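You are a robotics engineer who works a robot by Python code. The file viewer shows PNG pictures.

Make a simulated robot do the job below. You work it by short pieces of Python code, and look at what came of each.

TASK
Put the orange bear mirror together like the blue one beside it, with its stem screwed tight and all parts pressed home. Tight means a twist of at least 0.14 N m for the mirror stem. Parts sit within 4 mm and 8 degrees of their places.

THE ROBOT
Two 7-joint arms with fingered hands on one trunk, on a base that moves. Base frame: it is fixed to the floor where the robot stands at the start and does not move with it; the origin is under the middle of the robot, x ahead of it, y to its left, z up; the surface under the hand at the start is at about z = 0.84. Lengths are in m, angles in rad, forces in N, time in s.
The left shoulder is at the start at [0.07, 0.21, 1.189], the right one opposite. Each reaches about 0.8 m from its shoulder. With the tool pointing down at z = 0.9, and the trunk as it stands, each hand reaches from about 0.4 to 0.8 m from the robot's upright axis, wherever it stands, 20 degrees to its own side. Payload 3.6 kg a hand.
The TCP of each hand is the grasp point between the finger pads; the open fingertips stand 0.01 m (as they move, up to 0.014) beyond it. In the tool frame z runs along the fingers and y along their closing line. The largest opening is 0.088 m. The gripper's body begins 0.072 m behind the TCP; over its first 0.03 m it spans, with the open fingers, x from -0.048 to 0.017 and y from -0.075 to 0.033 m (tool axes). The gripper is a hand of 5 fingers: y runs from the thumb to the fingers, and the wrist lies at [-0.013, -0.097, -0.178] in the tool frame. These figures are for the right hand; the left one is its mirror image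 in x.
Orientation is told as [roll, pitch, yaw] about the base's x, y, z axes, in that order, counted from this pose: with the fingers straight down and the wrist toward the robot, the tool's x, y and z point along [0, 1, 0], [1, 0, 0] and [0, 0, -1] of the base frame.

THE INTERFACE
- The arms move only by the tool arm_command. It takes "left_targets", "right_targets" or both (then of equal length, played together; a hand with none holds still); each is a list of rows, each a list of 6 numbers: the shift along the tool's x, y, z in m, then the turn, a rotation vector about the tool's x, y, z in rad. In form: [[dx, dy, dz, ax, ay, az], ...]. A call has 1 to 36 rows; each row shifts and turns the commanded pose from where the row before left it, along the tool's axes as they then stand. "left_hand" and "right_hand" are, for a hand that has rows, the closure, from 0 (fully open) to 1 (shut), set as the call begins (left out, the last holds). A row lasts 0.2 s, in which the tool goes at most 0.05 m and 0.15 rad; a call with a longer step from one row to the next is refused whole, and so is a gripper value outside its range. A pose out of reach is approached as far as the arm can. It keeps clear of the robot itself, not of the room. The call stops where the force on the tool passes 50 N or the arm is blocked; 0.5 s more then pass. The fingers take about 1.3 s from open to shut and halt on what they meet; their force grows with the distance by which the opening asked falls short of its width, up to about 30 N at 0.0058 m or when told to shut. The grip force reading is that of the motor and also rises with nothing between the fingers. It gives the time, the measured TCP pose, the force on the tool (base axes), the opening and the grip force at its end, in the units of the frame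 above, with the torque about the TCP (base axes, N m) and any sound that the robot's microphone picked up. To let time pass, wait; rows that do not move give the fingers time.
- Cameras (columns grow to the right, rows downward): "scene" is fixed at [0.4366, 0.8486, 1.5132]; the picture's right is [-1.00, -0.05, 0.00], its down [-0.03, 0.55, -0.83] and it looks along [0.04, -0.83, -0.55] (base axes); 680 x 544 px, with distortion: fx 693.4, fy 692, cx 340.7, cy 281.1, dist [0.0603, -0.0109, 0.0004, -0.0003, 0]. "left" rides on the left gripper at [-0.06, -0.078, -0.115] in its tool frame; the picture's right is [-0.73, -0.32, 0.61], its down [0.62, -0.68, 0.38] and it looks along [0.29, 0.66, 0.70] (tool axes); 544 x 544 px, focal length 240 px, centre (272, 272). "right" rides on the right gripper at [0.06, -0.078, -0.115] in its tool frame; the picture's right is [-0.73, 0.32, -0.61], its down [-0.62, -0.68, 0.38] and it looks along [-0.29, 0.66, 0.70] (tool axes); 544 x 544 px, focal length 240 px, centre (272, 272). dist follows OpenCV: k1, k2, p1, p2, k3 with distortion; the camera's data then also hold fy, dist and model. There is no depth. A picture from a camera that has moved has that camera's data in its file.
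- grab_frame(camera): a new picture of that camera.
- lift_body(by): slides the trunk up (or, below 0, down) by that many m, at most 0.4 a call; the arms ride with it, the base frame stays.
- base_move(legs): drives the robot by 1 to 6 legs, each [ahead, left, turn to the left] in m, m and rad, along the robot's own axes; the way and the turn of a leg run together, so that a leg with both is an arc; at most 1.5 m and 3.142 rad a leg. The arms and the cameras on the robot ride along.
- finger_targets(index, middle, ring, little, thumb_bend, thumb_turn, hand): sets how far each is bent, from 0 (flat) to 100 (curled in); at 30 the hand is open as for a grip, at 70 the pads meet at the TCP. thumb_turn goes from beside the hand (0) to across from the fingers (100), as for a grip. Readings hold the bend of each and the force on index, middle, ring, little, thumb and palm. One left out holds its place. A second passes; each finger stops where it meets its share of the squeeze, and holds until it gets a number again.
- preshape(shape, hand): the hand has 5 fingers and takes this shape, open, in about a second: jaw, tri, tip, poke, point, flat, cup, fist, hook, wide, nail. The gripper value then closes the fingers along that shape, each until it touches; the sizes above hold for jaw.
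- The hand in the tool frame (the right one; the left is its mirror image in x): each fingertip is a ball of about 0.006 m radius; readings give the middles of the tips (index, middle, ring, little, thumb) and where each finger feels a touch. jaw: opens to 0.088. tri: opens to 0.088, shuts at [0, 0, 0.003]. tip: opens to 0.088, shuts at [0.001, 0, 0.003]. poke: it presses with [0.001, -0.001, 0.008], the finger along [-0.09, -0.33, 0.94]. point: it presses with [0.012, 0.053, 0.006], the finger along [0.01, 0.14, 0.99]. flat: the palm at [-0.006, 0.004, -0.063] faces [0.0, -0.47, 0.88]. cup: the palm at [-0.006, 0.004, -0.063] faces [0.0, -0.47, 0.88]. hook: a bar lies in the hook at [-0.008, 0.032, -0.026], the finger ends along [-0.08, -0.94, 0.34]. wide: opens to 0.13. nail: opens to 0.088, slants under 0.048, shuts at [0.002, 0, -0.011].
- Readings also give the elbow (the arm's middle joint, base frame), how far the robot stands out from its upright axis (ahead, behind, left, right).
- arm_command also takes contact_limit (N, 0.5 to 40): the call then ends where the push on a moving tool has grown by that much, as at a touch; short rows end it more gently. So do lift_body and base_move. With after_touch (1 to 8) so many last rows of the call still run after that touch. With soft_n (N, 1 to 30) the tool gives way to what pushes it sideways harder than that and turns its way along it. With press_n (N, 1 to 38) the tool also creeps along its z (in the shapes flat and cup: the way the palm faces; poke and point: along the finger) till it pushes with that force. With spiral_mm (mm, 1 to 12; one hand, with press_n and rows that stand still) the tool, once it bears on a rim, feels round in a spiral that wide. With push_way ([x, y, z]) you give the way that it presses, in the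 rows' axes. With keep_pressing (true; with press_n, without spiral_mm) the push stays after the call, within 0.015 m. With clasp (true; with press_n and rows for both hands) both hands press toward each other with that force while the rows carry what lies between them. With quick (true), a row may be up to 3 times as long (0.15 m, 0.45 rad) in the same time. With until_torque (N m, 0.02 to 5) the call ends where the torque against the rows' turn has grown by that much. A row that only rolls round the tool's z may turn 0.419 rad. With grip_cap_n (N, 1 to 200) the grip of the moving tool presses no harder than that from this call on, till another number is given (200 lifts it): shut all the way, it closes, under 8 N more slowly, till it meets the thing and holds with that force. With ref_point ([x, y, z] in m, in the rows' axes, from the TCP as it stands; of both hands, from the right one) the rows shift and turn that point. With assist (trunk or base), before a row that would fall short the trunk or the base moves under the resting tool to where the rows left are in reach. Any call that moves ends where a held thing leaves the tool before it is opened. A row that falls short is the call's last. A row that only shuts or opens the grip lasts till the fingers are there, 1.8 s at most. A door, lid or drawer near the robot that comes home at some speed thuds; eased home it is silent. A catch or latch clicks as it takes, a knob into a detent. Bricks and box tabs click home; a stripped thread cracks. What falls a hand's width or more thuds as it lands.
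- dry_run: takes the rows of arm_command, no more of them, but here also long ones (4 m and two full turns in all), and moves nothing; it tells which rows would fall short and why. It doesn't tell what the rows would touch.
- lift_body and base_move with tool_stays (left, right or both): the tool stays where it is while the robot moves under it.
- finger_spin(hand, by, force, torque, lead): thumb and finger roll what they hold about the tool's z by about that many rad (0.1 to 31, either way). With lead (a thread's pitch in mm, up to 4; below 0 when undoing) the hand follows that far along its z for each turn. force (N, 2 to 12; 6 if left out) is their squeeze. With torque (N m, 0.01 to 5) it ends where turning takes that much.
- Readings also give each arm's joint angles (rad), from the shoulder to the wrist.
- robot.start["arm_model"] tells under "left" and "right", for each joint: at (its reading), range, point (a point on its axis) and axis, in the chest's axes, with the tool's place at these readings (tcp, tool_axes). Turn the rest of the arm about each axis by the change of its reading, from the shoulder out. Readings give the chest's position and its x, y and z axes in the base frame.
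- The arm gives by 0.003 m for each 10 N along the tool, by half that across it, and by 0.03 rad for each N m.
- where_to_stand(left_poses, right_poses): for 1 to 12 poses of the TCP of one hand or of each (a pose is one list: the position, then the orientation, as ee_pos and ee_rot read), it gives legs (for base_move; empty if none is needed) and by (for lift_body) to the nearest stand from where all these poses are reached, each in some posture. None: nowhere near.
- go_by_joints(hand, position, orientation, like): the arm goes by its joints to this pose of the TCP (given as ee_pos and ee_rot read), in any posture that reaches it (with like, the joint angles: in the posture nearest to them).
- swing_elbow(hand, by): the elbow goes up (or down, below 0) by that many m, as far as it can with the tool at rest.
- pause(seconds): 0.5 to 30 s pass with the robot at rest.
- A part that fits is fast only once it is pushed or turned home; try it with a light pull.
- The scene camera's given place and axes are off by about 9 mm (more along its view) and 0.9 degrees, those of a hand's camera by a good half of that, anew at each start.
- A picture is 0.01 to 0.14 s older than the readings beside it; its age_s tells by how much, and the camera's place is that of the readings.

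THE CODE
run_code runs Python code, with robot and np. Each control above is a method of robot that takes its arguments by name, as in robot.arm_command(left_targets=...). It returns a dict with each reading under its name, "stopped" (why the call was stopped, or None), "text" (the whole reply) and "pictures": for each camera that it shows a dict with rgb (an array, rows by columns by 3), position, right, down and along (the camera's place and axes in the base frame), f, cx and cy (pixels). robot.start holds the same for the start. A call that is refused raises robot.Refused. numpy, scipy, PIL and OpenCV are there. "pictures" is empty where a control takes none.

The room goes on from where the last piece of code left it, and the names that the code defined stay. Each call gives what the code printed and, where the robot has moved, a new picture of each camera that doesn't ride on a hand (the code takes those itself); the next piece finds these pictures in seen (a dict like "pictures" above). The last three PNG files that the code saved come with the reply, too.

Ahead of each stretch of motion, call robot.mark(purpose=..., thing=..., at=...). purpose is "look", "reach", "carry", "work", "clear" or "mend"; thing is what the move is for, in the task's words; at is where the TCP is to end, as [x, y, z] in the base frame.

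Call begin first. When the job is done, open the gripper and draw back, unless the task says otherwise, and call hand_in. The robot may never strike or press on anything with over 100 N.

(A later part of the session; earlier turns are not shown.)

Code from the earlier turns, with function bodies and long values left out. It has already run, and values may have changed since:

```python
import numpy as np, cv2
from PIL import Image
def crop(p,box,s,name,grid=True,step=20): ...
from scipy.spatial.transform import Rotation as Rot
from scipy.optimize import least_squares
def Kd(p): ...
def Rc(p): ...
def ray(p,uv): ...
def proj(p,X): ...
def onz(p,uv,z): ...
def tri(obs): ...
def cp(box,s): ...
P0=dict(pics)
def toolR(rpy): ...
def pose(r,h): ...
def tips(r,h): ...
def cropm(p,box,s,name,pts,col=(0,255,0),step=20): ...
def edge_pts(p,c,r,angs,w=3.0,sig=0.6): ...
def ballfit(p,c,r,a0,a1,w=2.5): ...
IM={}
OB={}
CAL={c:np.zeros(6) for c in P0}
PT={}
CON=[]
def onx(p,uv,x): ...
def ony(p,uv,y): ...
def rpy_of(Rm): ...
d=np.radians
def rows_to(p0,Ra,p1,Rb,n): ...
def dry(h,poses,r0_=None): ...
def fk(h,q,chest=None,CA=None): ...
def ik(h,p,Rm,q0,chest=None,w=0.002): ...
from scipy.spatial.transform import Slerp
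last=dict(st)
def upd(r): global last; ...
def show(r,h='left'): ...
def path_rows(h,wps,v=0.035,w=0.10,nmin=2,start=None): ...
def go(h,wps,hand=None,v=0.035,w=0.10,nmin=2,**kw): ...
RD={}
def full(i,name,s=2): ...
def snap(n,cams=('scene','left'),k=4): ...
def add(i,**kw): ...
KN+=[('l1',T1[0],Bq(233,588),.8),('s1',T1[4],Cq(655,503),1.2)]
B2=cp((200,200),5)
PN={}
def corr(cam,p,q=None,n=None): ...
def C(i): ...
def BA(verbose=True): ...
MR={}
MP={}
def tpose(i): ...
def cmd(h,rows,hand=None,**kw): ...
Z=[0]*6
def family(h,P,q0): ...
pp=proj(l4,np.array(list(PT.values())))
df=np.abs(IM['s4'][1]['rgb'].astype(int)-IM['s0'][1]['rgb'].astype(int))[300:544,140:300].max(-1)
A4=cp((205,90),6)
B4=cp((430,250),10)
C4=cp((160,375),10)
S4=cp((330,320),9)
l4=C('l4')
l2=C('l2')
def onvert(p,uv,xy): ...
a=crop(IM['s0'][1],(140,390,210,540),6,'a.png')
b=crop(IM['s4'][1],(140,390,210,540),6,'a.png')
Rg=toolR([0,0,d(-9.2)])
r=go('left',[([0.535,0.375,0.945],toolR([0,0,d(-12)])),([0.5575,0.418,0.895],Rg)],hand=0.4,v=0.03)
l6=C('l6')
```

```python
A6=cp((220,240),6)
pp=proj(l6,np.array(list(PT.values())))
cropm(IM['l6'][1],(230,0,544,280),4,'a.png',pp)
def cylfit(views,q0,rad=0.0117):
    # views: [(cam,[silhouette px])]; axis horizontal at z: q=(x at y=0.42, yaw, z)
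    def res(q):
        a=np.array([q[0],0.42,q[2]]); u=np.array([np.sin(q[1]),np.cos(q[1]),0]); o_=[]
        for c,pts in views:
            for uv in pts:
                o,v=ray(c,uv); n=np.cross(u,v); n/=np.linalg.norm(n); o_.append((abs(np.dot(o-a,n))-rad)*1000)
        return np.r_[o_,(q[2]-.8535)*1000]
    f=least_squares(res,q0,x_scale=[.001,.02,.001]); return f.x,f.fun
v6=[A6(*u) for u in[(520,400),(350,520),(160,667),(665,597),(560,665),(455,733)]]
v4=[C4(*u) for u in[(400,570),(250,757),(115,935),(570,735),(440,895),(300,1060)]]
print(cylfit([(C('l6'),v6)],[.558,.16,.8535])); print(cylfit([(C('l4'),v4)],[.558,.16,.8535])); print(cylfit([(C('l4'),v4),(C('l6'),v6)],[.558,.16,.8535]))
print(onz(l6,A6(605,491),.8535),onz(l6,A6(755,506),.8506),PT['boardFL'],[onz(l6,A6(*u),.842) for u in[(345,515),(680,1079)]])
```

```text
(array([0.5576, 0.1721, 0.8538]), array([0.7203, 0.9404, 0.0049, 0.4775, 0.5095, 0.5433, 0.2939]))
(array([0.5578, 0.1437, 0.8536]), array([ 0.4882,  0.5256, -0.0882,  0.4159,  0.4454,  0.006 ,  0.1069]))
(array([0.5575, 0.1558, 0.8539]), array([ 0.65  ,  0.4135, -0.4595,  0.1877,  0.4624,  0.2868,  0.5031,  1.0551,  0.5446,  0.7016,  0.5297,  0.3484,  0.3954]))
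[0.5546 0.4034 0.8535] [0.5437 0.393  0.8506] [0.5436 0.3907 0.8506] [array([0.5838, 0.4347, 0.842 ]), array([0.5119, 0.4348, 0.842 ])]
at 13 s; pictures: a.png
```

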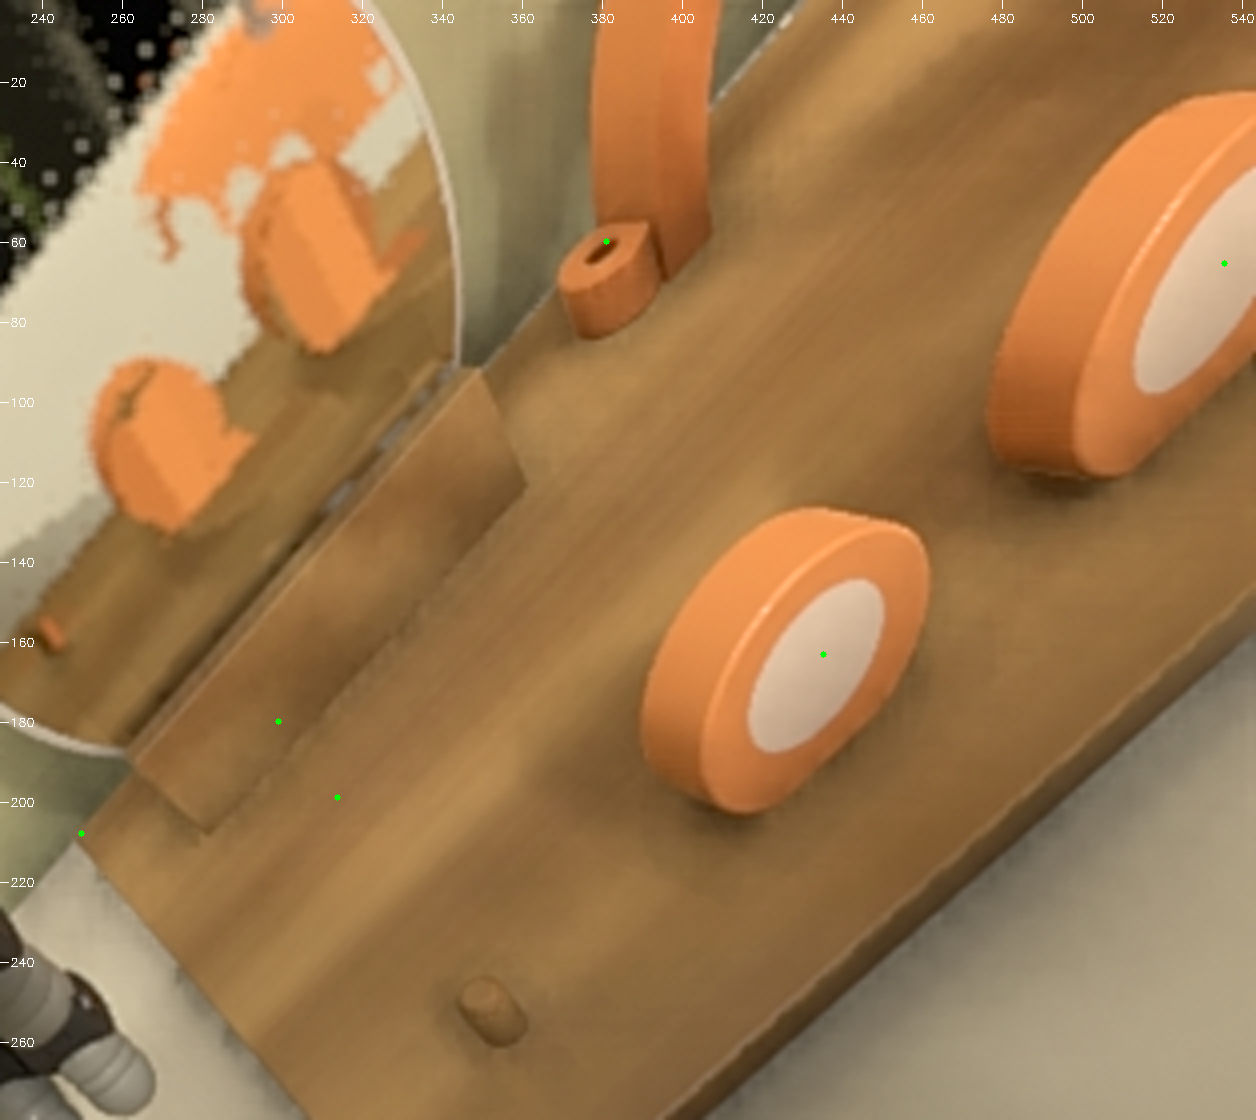

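```python
def rel(h,dp,n=1,dR=None):
    """n equal rows for a base-frame shift dp (and base-frame rotation vector dR)"""
    p,Rm=pose(last,h); Rb=Rm if dR is None else Rot.from_rotvec(dR).as_matrix()@Rm
    return rows_to(p,Rm,p+np.array(dp),Rb,n)
rows=rel('left',[0.0002,0.0025,-0.030],2)+rel('left',[0,0,-0.007],2)+[Z]
r=cmd('left',rows,hand=0.53,grip_cap_n=7)
snap(7,('left',)); l7=C('l7'); print(tpose('l7')[0],rpy_of(tpose('l7')[1]),r['left_fingertips'])
cropm(IM['l7'][1],(200,240,380,420),6,'a.png',np.vstack([proj(l7,tips(last,'left')),proj(l7,[PT['boardFL'],[0.5546,0.4034,0.8535]])]),step=10)
```

```text
t 14.8 stop None | left [0.5571, 0.4212, 0.8577] [-0.003, -0.003, -0.163] F [0.1, 0.9, 0.2] M [0.04, 0.02, 0.02] gap 0.0414 grip 0.0 ff [0.0, 0.0, 0.0, 0.1, 0.0, 0.0]
    ["left joints allow a turn about the tool's z of: [1.047, -1.047]"]
[0.5595 0.4205 0.8564] [-0.0042 -0.0047 -0.1641] [[-0.0071, 0.0263, 0.0036], [0.0078, 0.0272, 0.0028], [0.0211, -0.0064, -0.0474], [0.0312, -0.0065, -0.0522], [-0.0005, -0.0267, 0.0018]]
at 15 s; pictures: scene, a.png
```

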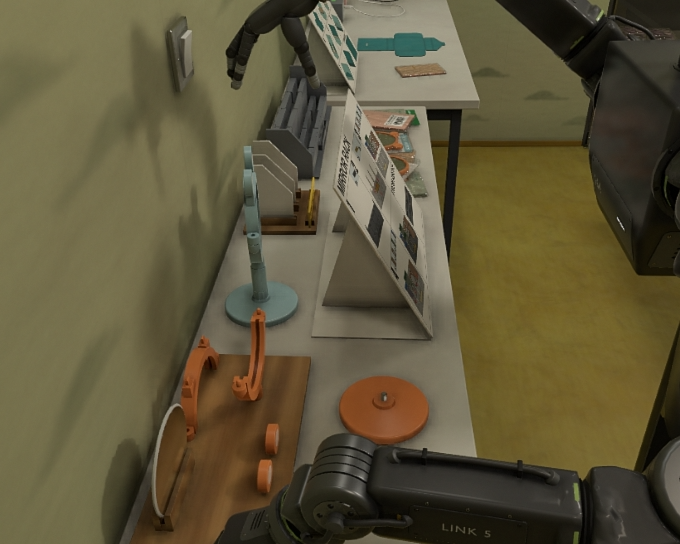

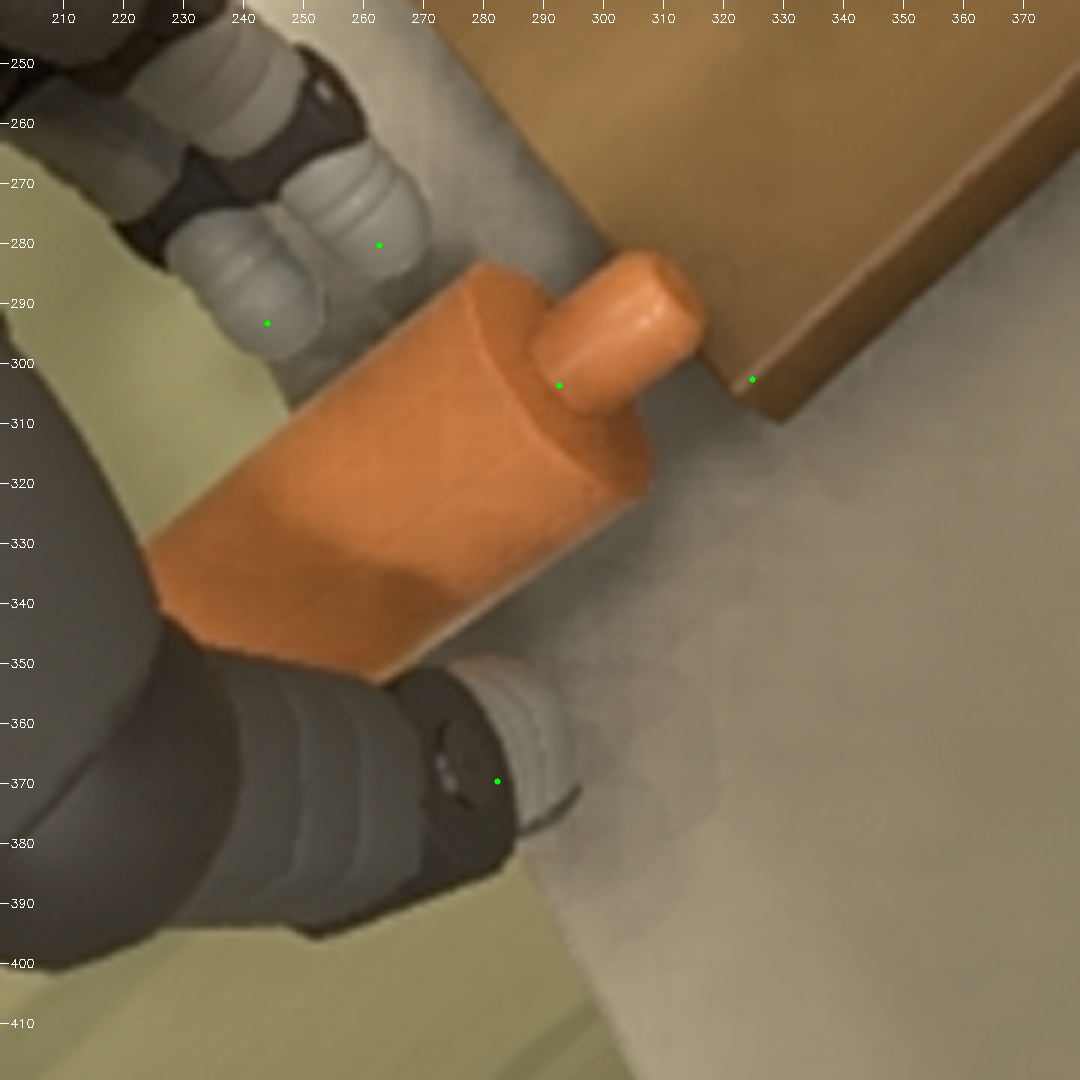

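```python
A7=cp((200,240),6)
v7=[A7(*u) for u in[(465,277),(295,412),(150,543),(645,497),(510,590),(385,678)]]
q,e=cylfit([(l7,v7)],[.558,.16,.8535]); print(q,e)
p7,R7=tpose('l7'); print(R7.T@(np.array([q[0],.42,q[2]])-p7), R7.T@np.array([np.sin(q[1]),np.cos(q[1]),0]), R7.T@(onz(l7,A7(570,378),q[2])-p7))
p6,R6=tpose('l6'); print(R6.T@(np.array([.5576,.42,.8538])-p6))
```

```text
[0.5575 0.15   0.8537] [ 0.3319  0.6102 -0.2968  0.4632  0.1408 -0.0449  0.1503]
[-0.0008 -0.0019  0.0028] [ 0.9999 -0.0141 -0.0043] [-0.0189 -0.0022  0.0028]
[ 0.0014 -0.0006  0.0383]
at 15 s; pictures: none, as the robot has not moved
```

```python
r=cmd('left',[[0,-0.001,0.0015,0,0,0],Z,Z,Z,Z,Z,Z,Z],hand=1.0,grip_cap_n=7); print(r['left_fingertips'])
snap(8,('left',)); l8=C('l8'); print(tpose('l8')[0])
cropm(IM['l8'][1],(200,240,380,420),6,'a.png',np.vstack([proj(l8,tips(last,'left')),proj(l8,[PT['boardFL']])]),step=10)
```

```text
t 16.9 stop None | left [0.5581, 0.4213, 0.8557] [-0.003, -0.003, -0.163] F [0.6, -0.4, -0.2] M [-0.02, -0.02, -0.01] gap 0.0207 grip 7.0 ff [3.9, 2.9, 0.1, 0.1, 6.7, 0.0]
    ['left_mean force: [0.03, 0.25, 0.12]', 'left_touch: [[-0.0068, 0.0113, 0.0031], [0.0085, 0.0115, 0.0024], -, -, [0.0003, -0.0139, 0.0012]]', 'right_mean force: [0.0, -0.04, -0.07]', "left joints allow a turn about the tool's z of: [1.047, -1.047]"]
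[[-0.0074, 0.0145, 0.0041], [0.007, 0.0154, 0.0029], [0.0212, -0.0054, -0.0517], [0.0294, -0.0053, -0.0568], [0.0004, -0.0181, 0.001]]
[0.5587 0.4203 0.855 ]
at 17 s; pictures: scene, a.png
```

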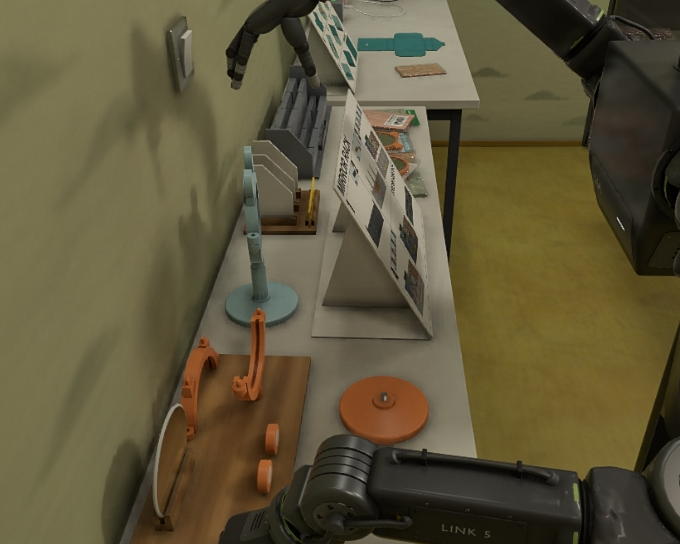

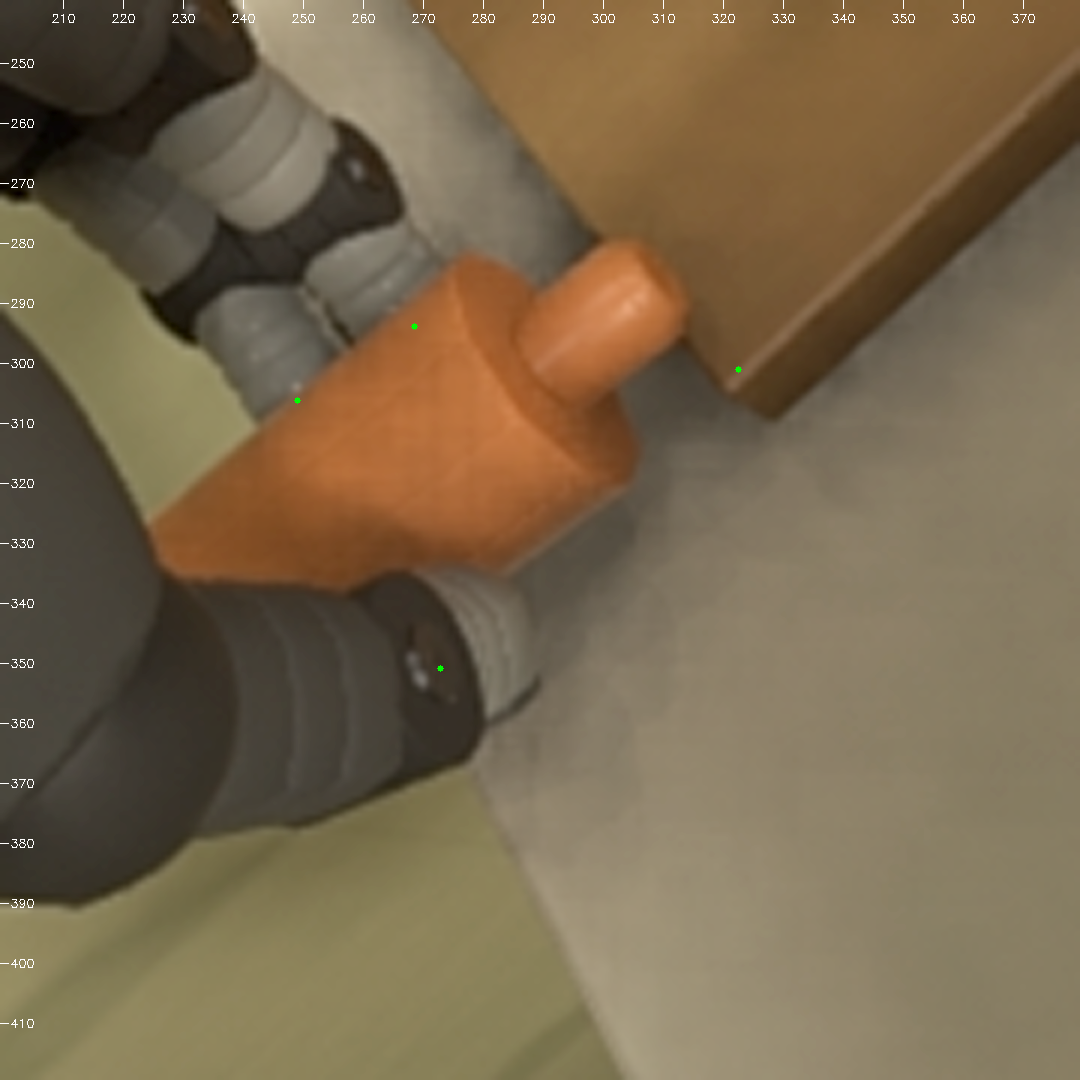

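```python
def sideR(psi):
    z=np.array([np.cos(psi),np.sin(psi),0]); x=np.array([0,0,-1.]); return np.array([x,np.cross(z,x),z]).T
q=np.array(last['left_joint angles'])
for psi in(-30,-45,-60,-75,-90,-110,-130):
    qq,e=ik('left',np.array([.4285,.157,.912]),sideR(d(psi)),q); pts=fk('left',qq)[2]; print(psi,np.round(qq,2),round(e,4),'elb',np.round(pts[3],2),'wr',np.round(pts[5],3))
p,Rm=pose(last,'left')
for psi in(-40,-55):
    Rb=sideR(d(psi)); sl=Slerp([0,1],Rot.from_matrix([Rm,Rb]))
    wps=[(p+[0,0,.02],Rm),([.53,.36,.94],sl(.25).as_matrix()),([.46,.22,.96],sl(.8).as_matrix()),([.4285,.157,.935],Rb)]
    rows=path_rows('left',wps,v=.025,w=.09); print(len(rows),robot.dry_run(left_targets=rows)['text'])
    print(robot.dry_run(left_targets=rows_to(p,Rm,np.array([.4285,.157,.935]),Rb,4)+[[.02,0,0,0,0,0]]+[[0,0,0,.3,0,0]]*5)['text'])
```

```text
-30 [-0.52  0.11 -0.23  2.16  1.7   0.38 -0.17] 0.0001 elb [-0.06  0.24  0.91] wr [0.226 0.162 0.899]
-45 [-0.53 -0.02  0.02  2.16  1.2  -0.18  0.38] 0.0001 elb [-0.06  0.21  0.91] wr [0.234 0.214 0.899]
-60 [-0.46  0.31 -0.01  2.1   1.66 -0.24  0.19] 0.0 elb [-0.03  0.3   0.91] wr [0.256 0.263 0.899]
-75 [-0.36  0.36  0.06  1.99  1.85 -0.57  0.1 ] 0.0 elb [-0.    0.32  0.91] wr [0.289 0.304 0.899]
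-90 [-0.22  0.46  0.03  1.84  2.   -0.84  0.05] 0.0 elb [0.04 0.35 0.92] wr [0.332 0.335 0.899]
-110 [ 0.03  0.57 -0.12  1.58  2.14 -1.17 -0.02] 0.0 elb [0.11 0.37 0.93] wr [0.398 0.357 0.899]
-130 [ 0.39  0.69 -0.55  1.29  2.39 -1.41 -0.18] 0.0001 elb [0.19 0.39 0.97] wr [0.469 0.355 0.899]
23 every row is in reach
left fingertips at the last pose, as now bent (base frame): [[0.441, 0.165, 0.942], [0.44, 0.166, 0.928], [0.384, 0.185, 0.914], [0.38, 0.189, 0.905], [0.418, 0.141, 0.935]]
every row is in reach
left fingertips at the last pose, as now bent (base frame): [[0.437, 0.144, 0.922], [0.438, 0.145, 0.908], [0.453, 0.202, 0.894], [0.456, 0.206, 0.885], [0.412, 0.165, 0.915]]
22 every row is in reach
left fingertips at the last pose, as now bent (base frame): [[0.442, 0.162, 0.941], [0.442, 0.163, 0.927], [0.393, 0.196, 0.914], [0.39, 0.2, 0.905], [0.414, 0.145, 0.934]]
every row is in reach
left fingertips at the last pose, as now bent (base frame): [[0.434, 0.142, 0.922], [0.435, 0.143, 0.908], [0.464, 0.194, 0.894], [0.468, 0.197, 0.885], [0.415, 0.169, 0.915]]
at 17 s; pictures: scene
```

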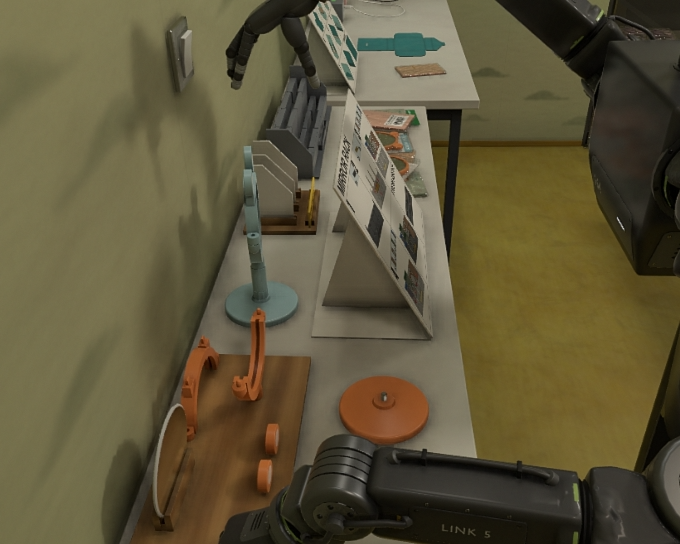

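```python
robot.mark(purpose='mend',thing='mirror stem',at=[0.4285,0.157,0.935])
p,Rm=pose(last,'left')
r=go('left',[(p+[0,0,.014],Rm),([.535,.375,.905],Rm)],v=0.012,grip_cap_n=9); print(r['left_fingertips'])
snap(9,('left',))
a=crop(IM['l8'][1],(200,260,330,380),5,'a.png');b=crop(IM['l9'][1],(200,260,330,380),5,'a.png');Image.fromarray(np.hstack([a,b])).save('a.png')
```

```text
t 19.2 stop None | left [0.5326, 0.3745, 0.9055] [-0.001, -0.005, -0.163] F [0.2, 0.2, -0.2] M [0.02, 0.01, 0.0] gap 0.0184 grip 9.1 ff [4.8, 3.6, 0.0, 0.0, 8.4, 0.0]
    ['left_touch: [[-0.0076, 0.0114, 0.004], [0.0074, 0.0104, 0.0027], -, -, [0.0005, -0.0145, 0.0026]]', "left joints allow a turn about the tool's z of: [1.222, -0.698]"]
[[-0.007, 0.0134, 0.0042], [0.007, 0.0154, 0.0029], [0.0221, -0.0032, -0.055], [0.0308, -0.0039, -0.0595], [0.0006, -0.0177, 0.0034]]
at 19 s; pictures: scene, a.png
```

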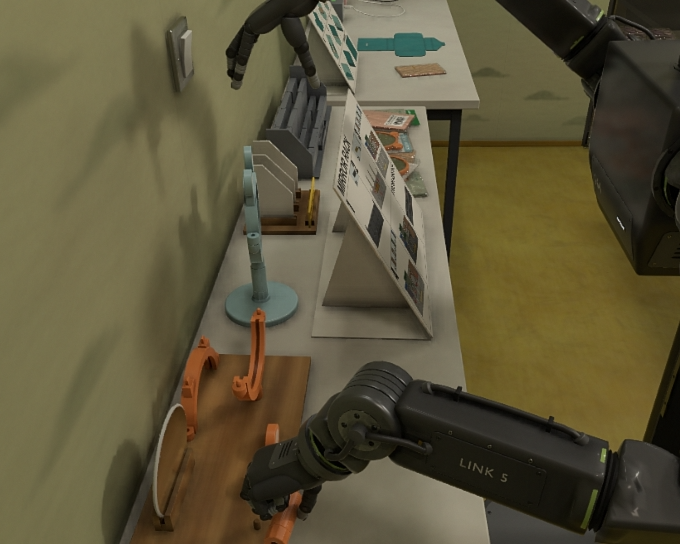

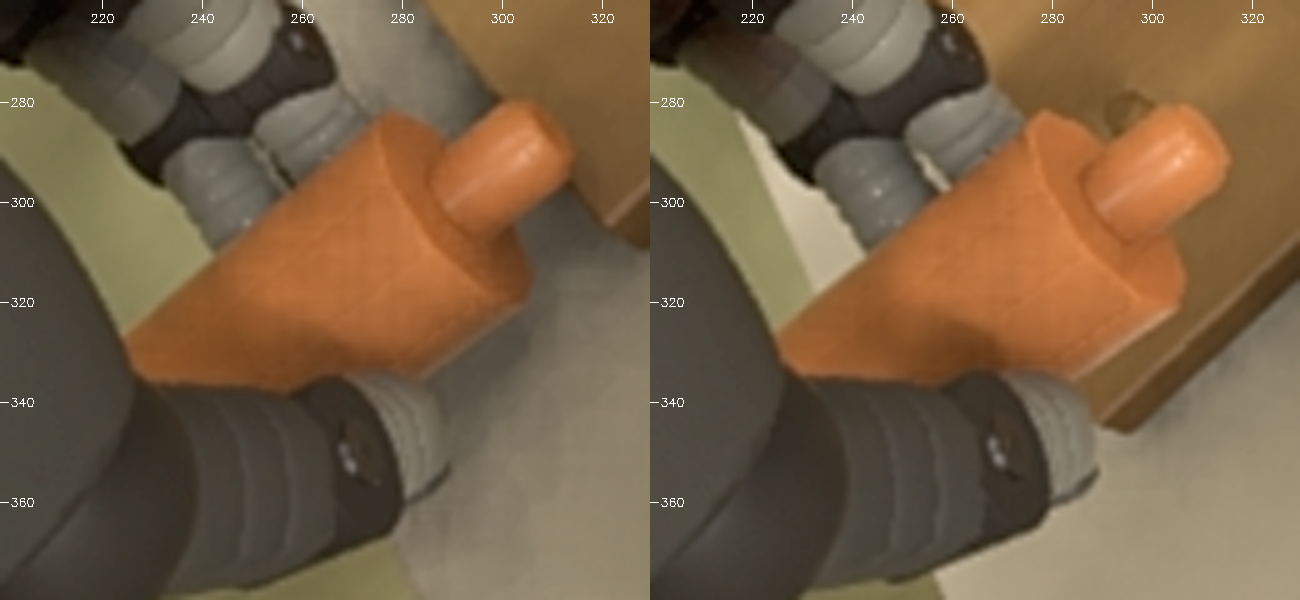

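```python
robot.mark(purpose='carry',thing='mirror stem',at=[0.4285,0.157,0.912])
p,Rm=pose(last,'left'); Rb=sideR(d(-57)); sl=Slerp([0,1],Rot.from_matrix([Rm,Rb]))
r=go('left',[([.505,.32,.945],sl(.3).as_matrix()),([.45,.205,.955],sl(.85).as_matrix()),([.4295,.158,.931],Rb)],v=.025,w=.09)
print(r['left_fingertips'],r['left_joint angles'],r['left_elbow'])
snap(10); print(tpose('l10'))
full('l10','a.png'); crop(IM['s10'][1],(330,320,450,450),9,'b.png',step=10)
```

```text
t 23.9 stop None | left [0.4312, 0.1569, 0.9297] [-1.567, 0.004, 0.58] F [1.1, 1.4, -0.2] M [0.01, -0.01, 0.02] gap 0.0182 grip 9.3 ff [5.2, 3.4, 0.0, 0.1, 8.7, 0.0]
    ['left_touch: [[-0.0076, 0.0107, 0.0031], [0.0069, 0.0118, 0.0038], -, -, [0.0007, -0.0127, 0.0024]]', "left joints allow a turn about the tool's z of: [6.283, -3.316]"]
[[-0.007, 0.0134, 0.0042], [0.0064, 0.0161, 0.0044], [0.0221, -0.0032, -0.055], [0.0308, -0.0039, -0.0595], [0.0004, -0.017, 0.0014]] [-0.469, 0.426, -0.098, 2.183, 0.719, -0.08, 1.182] [-0.0323, 0.3355, 0.9261]
(array([0.4297, 0.1561, 0.93  ]), array([[-0.0057,  0.8371,  0.547 ],
       [ 0.0007,  0.547 , -0.8372],
       [-1.    , -0.0044, -0.0037]]))
at 24 s; pictures: scene, a.png, b.png
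```

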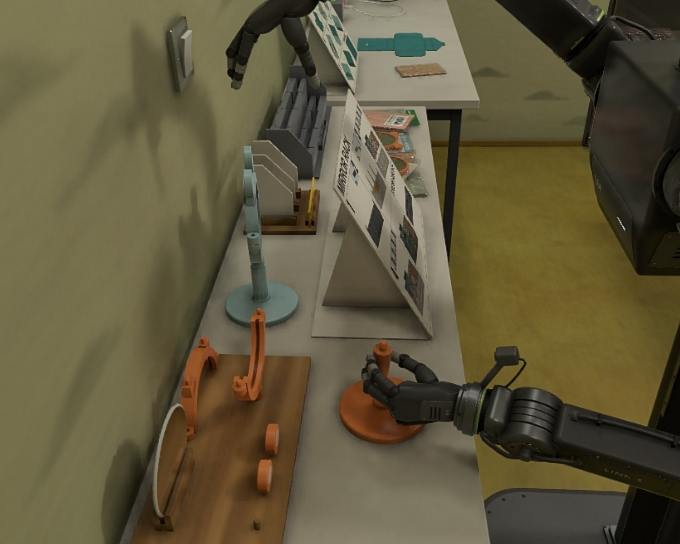

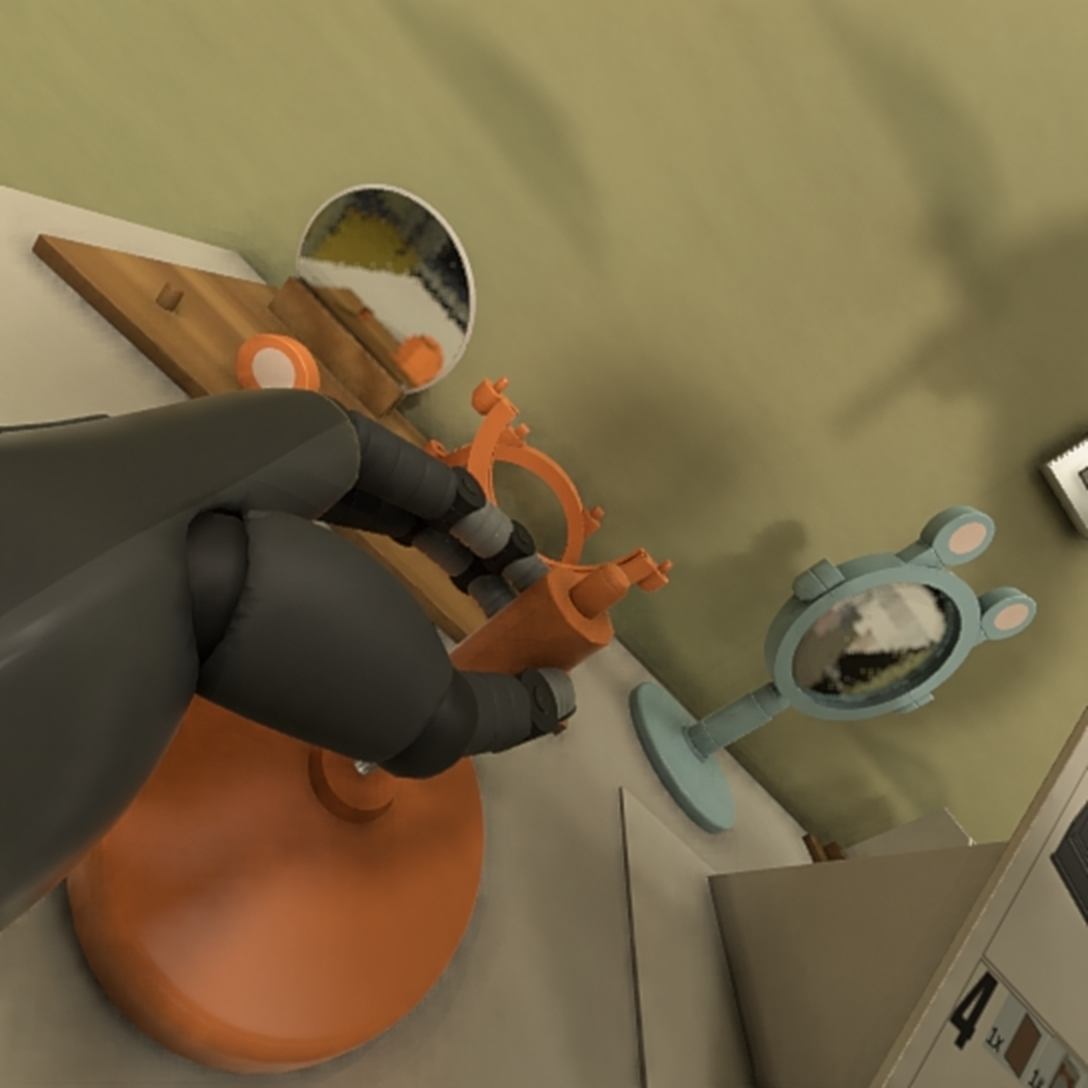

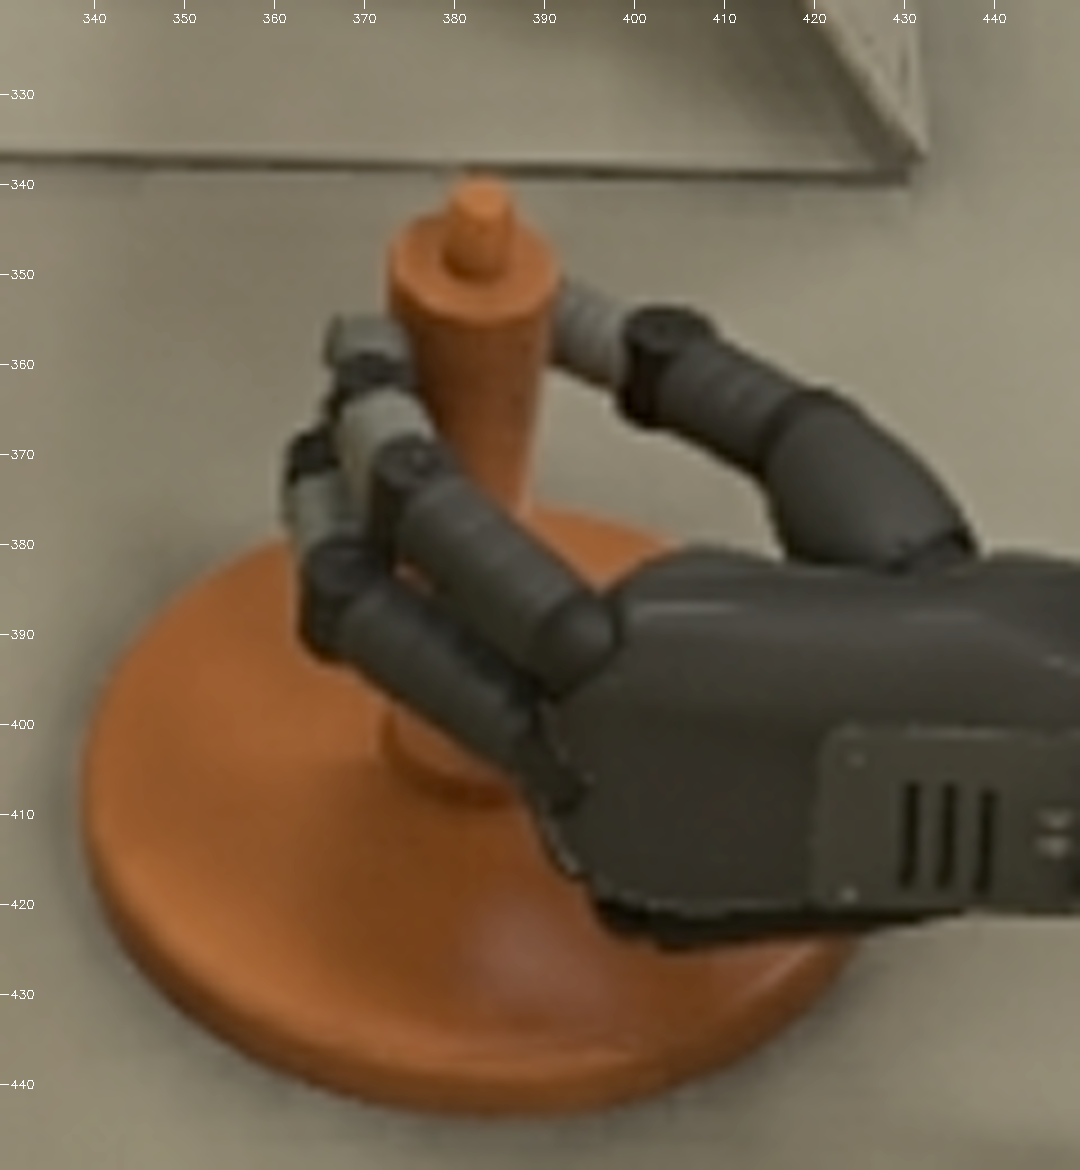

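```python
l10=C('l10'); pp=proj(l10,np.array(list(PT.values())))
cropm(IM['l10'][1],(140,260,350,430),6,'a.png',pp,step=10)
cropm(IM['l10'][1],(0,80,320,290),4,'b.png',pp)
crop(IM['s10'][1],(360,330,410,415),14,'c.png',step=10)
```

```text
at 24 s; pictures: a.png, b.png, c.png
```

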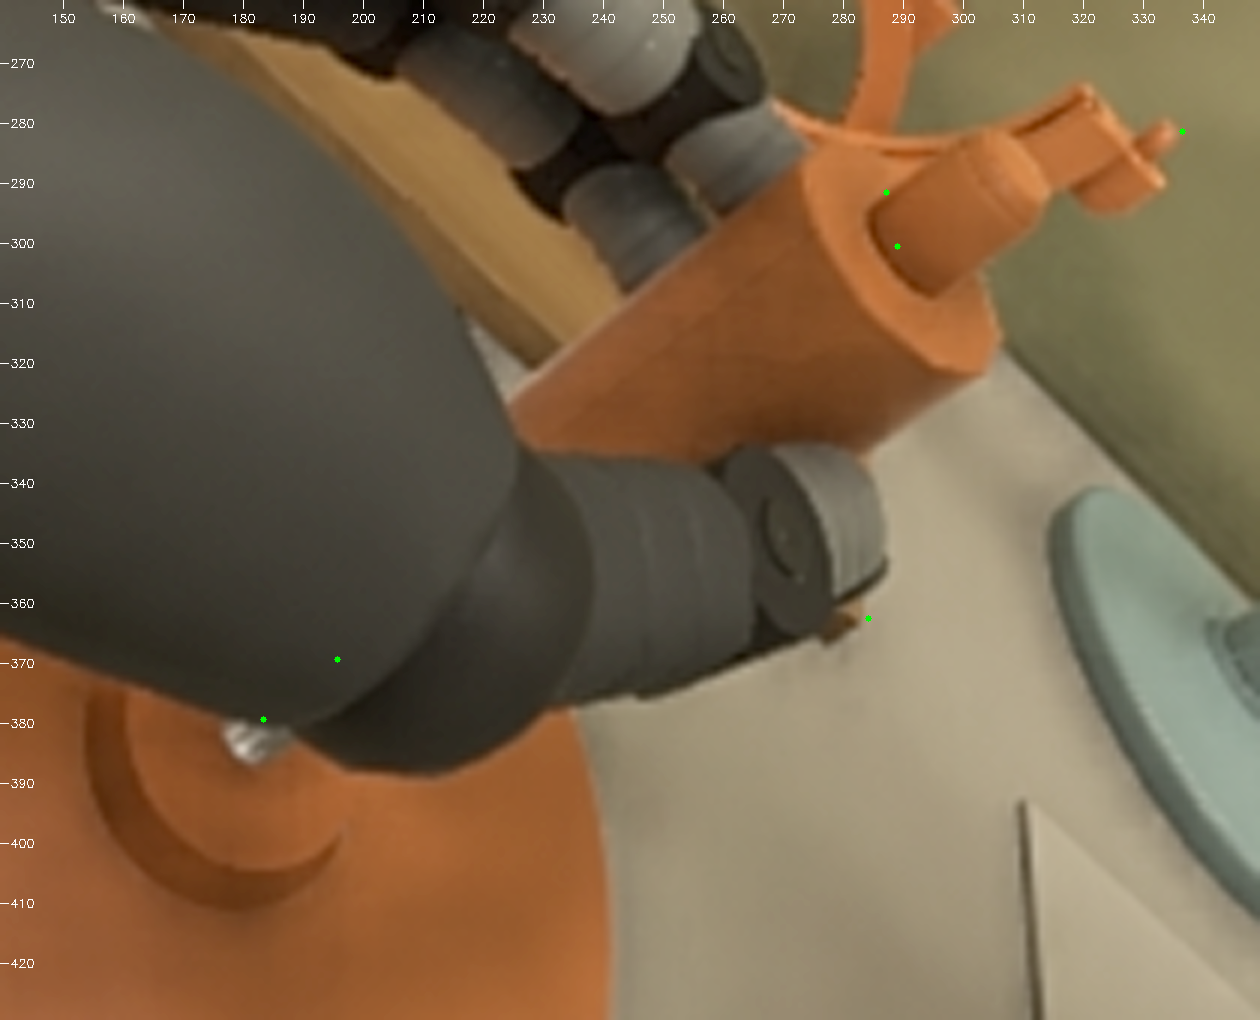

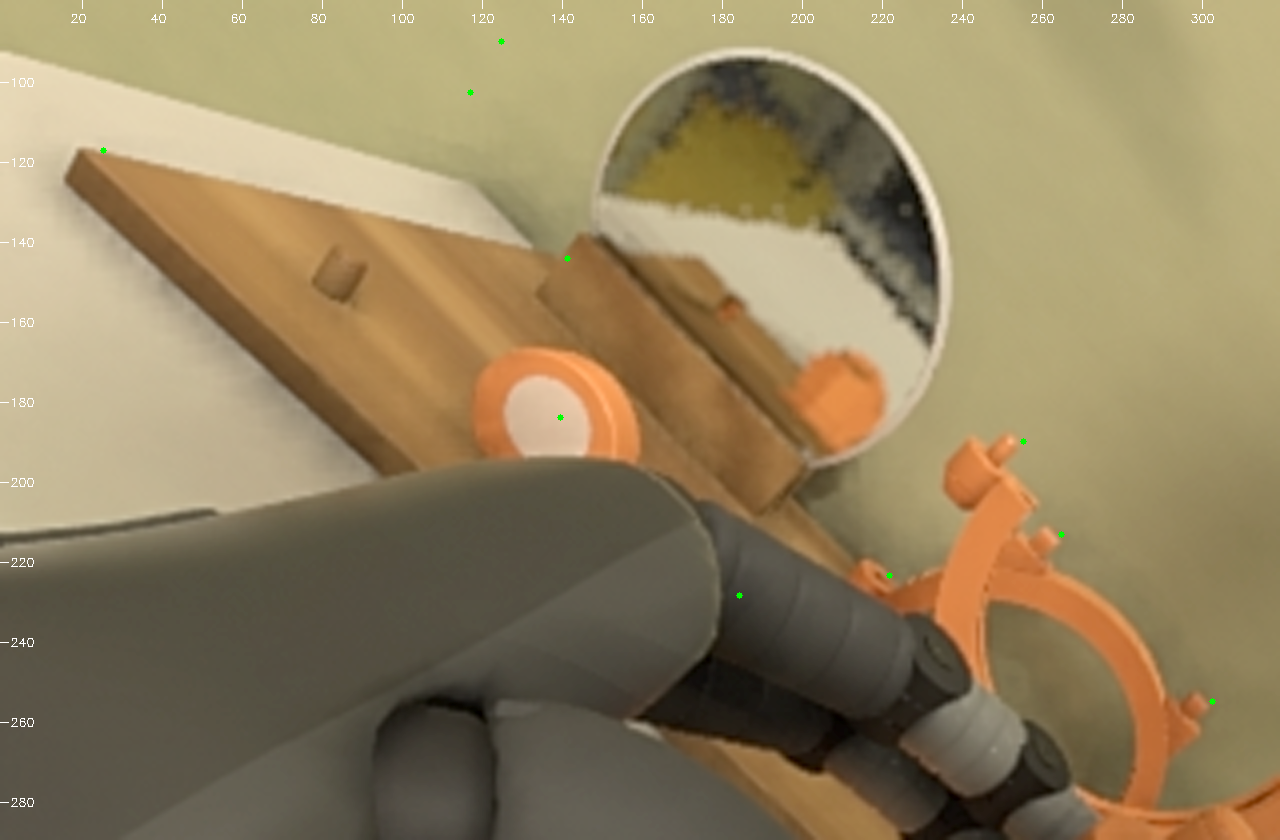

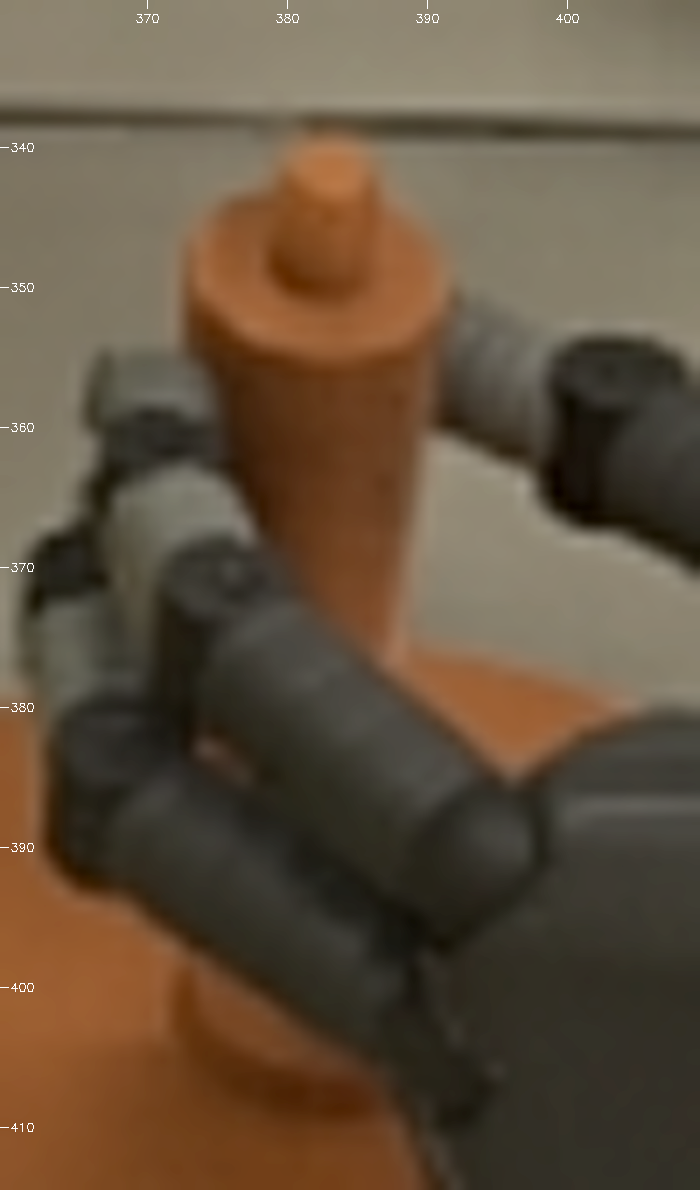

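```python
Aa=cp((140,260),6);Ba=cp((0,80),4);Ca=cp((360,330),14);A6b=cp((230,0),4)
add('l10',lowpegL=Ba(1012,438),lowpegR=Aa(1169,127),earpegL=Ba(1051,532),earpegR=Ba(1203,697),upholeL=Ba(877,573),ear2f=Ba(547,418),boardFL=Ba(84,148),boardFR=Aa(857,620))
add('l6',upholeL=A6b(601,251),ear2f=A6b(819,664),boardFL=A6(755,506),boardBL=A6b(77,840))
add('l7',boardFL=A7(735,392))
T6=tips(RD['l6'],'left')
KN+=[('l6',tpose('l6')[0]+tpose('l6')[1]@np.array(RD['l6']['left_fingertips'][0]),A6(242,183),.8),('l6',tpose('l6')[0]+tpose('l6')[1]@np.array(RD['l6']['left_fingertips'][1]),A6(142,266),.8)]
# fingertip points for hand cameras must be in the picture's own tool pose
for j,(i,X,uv,s) in enumerate(KN):
    if i=='l1': KN[j]=(i,tpose('l1')[0]+tpose('l1')[1]@np.array(RD['l1']['left_fingertips'][0]),uv,s)
import inspect
def fproj(c,X):
    Xc=(np.asarray(X)-c['position'])@np.array([c['right'],c['down'],c['along']]).T
    x,y=Xc[...,0]/Xc[...,2],Xc[...,1]/Xc[...,2]
    if 'dist' in c:
        k1,k2,p1,p2,k3=c['dist']; r2=x*x+y*y; g=1+k1*r2+k2*r2*r2
        x,y=x*g+2*p1*x*y+p2*(r2+2*x*x),y*g+p1*(r2+2*y*y)+2*p2*x*y
    return np.stack([c['f']*x+c['cx'],c.get('fy',c['f'])*y+c['cy']],-1)
PP0={'v':np.zeros(2)}
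def BA(verbose=True,sp=.0008,sr=.002):
    names=[k for k in OB if len(OB[k])>=2]; cams=['scene','left','right']
    used=sorted({i for k in names for i in OB[k] if i[0]!='s'})
    x0=np.concatenate([CAL[c] for c in cams]+[tri([(C(i),uv) for i,uv in OB[k].items()])[0] for k in names]+[PN.get(i,np.zeros(6)) for i in used]); o0=18+3*len(names)
    def res(x,show=False):
        cal={c:x[6*j:6*j+6] for j,c in enumerate(cams)}; pts={k:x[18+3*j:21+3*j] for j,k in enumerate(names)}
        pn={i:x[o0+6*j:o0+6*j+6] for j,i in enumerate(used)}
        sc=corr('scene',P0['scene'],cal['scene'])
        cc={i:corr(IM[i][0],IM[i][1],cal[IM[i][0]],pn.get(i)) for i in used}; o=[]
        g=lambda i: sc if i[0]=='s' else cc[i]
        for c in cams: o+=list(cal[c][:3]/(np.array([.007,.007,.014]) if c=='scene' else np.array([.004,.004,.01])))+list(cal[c][3:]/(.014 if c=='scene' else .009))
        for i in used: o+=list(pn[i][:3]/sp)+list(pn[i][3:]/sr)
        for k in names:
            e=[fproj(g(i),pts[k])-uv for i,uv in OB[k].items()]
            if show: print(k,pts[k],{i:tuple(np.round(v,1).tolist()) for i,v in zip(OB[k],e) if np.abs(v).max()>.6})
            o+=list(np.ravel(e)/.4)
        for i,X,uv,s in KN:
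            e=fproj(sc if i[0]=='s' else corr(IM[i][0],IM[i][1],cal[IM[i][0]]),X)-uv; o+=list(e/(s*1.3))
            if show: print('  kn',i,np.round(e,1),end=';')
        for f in CON: o+=list(f(pts))
        return np.array(o)
    f=least_squares(res,x0,loss='soft_l1',f_scale=1.5,x_scale=.005,max_nfev=20)
    for j,c in enumerate(cams): CAL[c]=f.x[6*j:6*j+6]
    for j,k in enumerate(names): PT[k]=f.x[18+3*j:21+3*j]
    for j,i in enumerate(used): PN[i]=f.x[o0+6*j:o0+6*j+6]
    if verbose: res(f.x,True); print(); print(CAL); print(PN)
BA()
l10=C('l10'); s10=C('s10'); l4=C('l4')
zb=PT['bossc'][2]
def circ(c,px,z):
    P=np.array([onz(c,u,z)[:2] for u in px]); f=least_squares(lambda q:np.linalg.norm(P-q[:2],axis=1)-q[2],[*P.mean(0),.014]); return f.x
print('boss l4',circ(l4,[B4(*u) for u in[(187,340),(250,455),(460,535),(650,475),(733,345),(640,195),(460,147),(250,215)]],zb))
print('boss l10',circ(l10,[Aa(*u) for u in[(126,700),(135,770),(180,838),(250,870),(315,860),(343,835)]],zb))
def stemfit(sil,pts,q0,rad=.0119):
    def res(q):
        a=q[:3]; u=np.array([q[3],q[4],1.]); u/=np.linalg.norm(u); o_=[]
        for c,px,w in sil:
            for uv in px:
                o,v=ray(c,uv); n=np.cross(u,v); n/=np.linalg.norm(n); o_.append((abs(np.dot(o-a,n))-rad)*1000*w)
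        for c,h,uv in pts: o_+=list(fproj(c,a+h*u)-uv)
        return np.array(o_)
    f=least_squares(res,q0,x_scale=[.001]*3+[.02]*2); q=f.x; u=np.array([q[3],q[4],1.]); u/=np.linalg.norm(u); return q[:3],u,f.fun
sh,u,e=stemfit([(l10,[Aa(*x) for x in[(805,160),(625,295),(515,398),(985,378),(870,450)]],1.5),(s10,[Ca(*x) for x in[(187,280),(187,335),(447,310),(425,470),(403,640)]],1)],
  [(l10,0,Aa(903,258)),(l10,.014,Aa(1018,165)),(s10,0,Ca(318,272)),(s10,.014,Ca(328,166))],[.43,.157,.95,0,0])
print(sh,u,np.round(e,1),'foot',sh-.06*u,'stud',PT['studtop'])
```

```text
lowpegL [0.6095 0.2182 0.9471] {'l0': (0.6, 0.1)}
lowpegR [0.607  0.067  0.9471] {}
upholeL [0.6836 0.2231 0.8641] {'s0': (-0.7, 0.1), 'l10': (0.7, 0.2)}
upholeR [0.6809 0.071  0.8641] {}
boardFR [0.5382 0.0553 0.8498] {}
stemtop [0.5707 0.3576 0.9246] {}
earpegL [0.6824 0.1895 0.9246] {'l0': (-1.0, 0.3), 'r0': (0.5, 1.2)}
earpegR [0.6806 0.1035 0.9248] {'s0': (0.8, -0.4)}
stemsh [0.5712 0.3576 0.9107] {}
boardFL [0.5434 0.3921 0.85  ] {'l1': (-0.8, 0.3), 'l0': (-0.7, -0.1)}
boardBL [0.7119 0.3894 0.8497] {}
ear1f [0.564  0.2388 0.8707] {}
ear2f [0.5648 0.2983 0.8706] {'s1': (-0.1, -0.8)}
studtop [0.4277 0.1577 0.8745] {}
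bossc [0.4272 0.1577 0.8628] {}
  kn r0 [1.  0.6];  kn r0 [-0.3 -1.2];  kn r0 [-0.   0.3];  kn r0 [-1.7 -0.3];  kn l0 [-0.4 -1.4];  kn l0 [ 0.4 -0.8];  kn l0 [-0.   0.8];  kn l0 [-0.6 -2.2];  kn s0 [-1.   0.4];  kn s0 [-0.4 -0.2];  kn s0 [-0.6 -0.2];  kn s0 [ 3.5 -0.5];  kn l1 [-0.7 -0.2];  kn s1 [1.1 0.4];  kn l6 [0.8 0.3];  kn l6 [-1.3  0.9];
{'scene': array([ 0.0006, -0.0046, -0.0152, -0.0014, -0.0137,  0.0156]), 'left': array([ 0.006 ,  0.003 ,  0.019 , -0.0038, -0.0051, -0.0132]), 'right': array([ 0.0008,  0.0001,  0.0034,  0.    , -0.0012, -0.0062])}
{'l0': array([-0.0005, -0.0001,  0.0001,  0.0005, -0.0014,  0.0003]), 'l1': array([-0.0003, -0.0001, -0.0001, -0.0015,  0.0002, -0.0013]), 'l2': array([ 0.0003,  0.001 , -0.0006, -0.0005,  0.    , -0.0017]), 'r0': array([-0.0001,  0.0001,  0.    , -0.0001, -0.0003, -0.0004]), 'l4': array([-0.0003,  0.0006,  0.0006, -0.0004, -0.0003,  0.0013]), 'l10': array([ 0.0013,  0.    , -0.0001,  0.    ,  0.0014,  0.0019]), 'l6': array([ 0.0006, -0.0004,  0.0003,  0.001 ,  0.0005, -0.0009]), 'l7': array([ 0.0006,  0.    , -0.0001, -0.    ,  0.0004, -0.0001])}
boss l4 [0.4279 0.1576 0.0138]
boss l10 [0.4272 0.1561 0.0143]
[0.4304 0.1528 0.9474] [-0.0726  0.0241  0.9971] [-0.1  1.1 -0.3  0.9  0.1  0.3 -0.2  0.3  0.  -0.1 -0.7  0.1  0.6  0.2  0.1  0.   0.3 -0.6] foot [0.4347 0.1513 0.8876] stud [0.4277 0.1577 0.8745]
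at 24 s; pictures: none, as the robot has not moved
```

```python
def tpose_c(i):
    """tool pose from a picture's resected camera pose"""
    h,q=IM[i]; n=PN.get(i,np.zeros(6)); Rm=Rc(q); R2=Rm@Rot.from_rotvec(n[3:]).as_matrix(); R_=R2@MR[h].T
    return np.array(q['position'])+Rm@n[:3]-R_@MP[h],R_
def rigid(h,about,dR,shift,n=3,tail=1):
    p,Rm=pose(last,h); Q=Rot.from_rotvec(dR).as_matrix(); p2=about+Q@(p-about)+np.array(shift)
    return rows_to(p,Rm,p2,Q@Rm,n)+[Z]*tail
foot=sh-.06*u; ax=np.cross(u,[0,0,1]); dR=ax/np.linalg.norm(ax)*np.arccos(u[2])
stud=np.array([.4275,.1571,.8745])
r=cmd('left',rigid('left',foot,dR,stud+[0,0,.003]-foot,3)); print(r['left_fingertips'])
snap(11); pp=proj(C('l11'),np.array(list(PT.values())))
cropm(IM['l11'][1],(140,260,350,430),6,'a.png',pp,step=10)
cropm(IM['l11'][1],(0,80,320,290),4,'b.png',pp)
crop(IM['s11'][1],(360,330,410,415),14,'c.png',step=10)
```

```text
t 25.0 stop None | left [0.4265, 0.1629, 0.9226] [-1.513, 0.048, 0.577] F [-0.1, -0.2, -0.2] M [0.02, 0.0, -0.01] gap 0.0194 grip 8.6 ff [5.2, 3.3, 0.0, 0.0, 8.4, 0.0]
    ['left_touch: [[-0.0072, 0.0112, 0.0027], [0.0061, 0.0102, 0.0044], -, -, [0.0005, -0.0138, 0.0016]]', "left joints allow a turn about the tool's z of: [6.283, -3.316]"]
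[[-0.0069, 0.0151, 0.0031], [0.0062, 0.0151, 0.0039], [0.0221, -0.0032, -0.055], [0.0308, -0.0039, -0.0595], [-0.0004, -0.0182, 0.0022]]
at 25 s; pictures: scene, a.png, b.png, c.png
```

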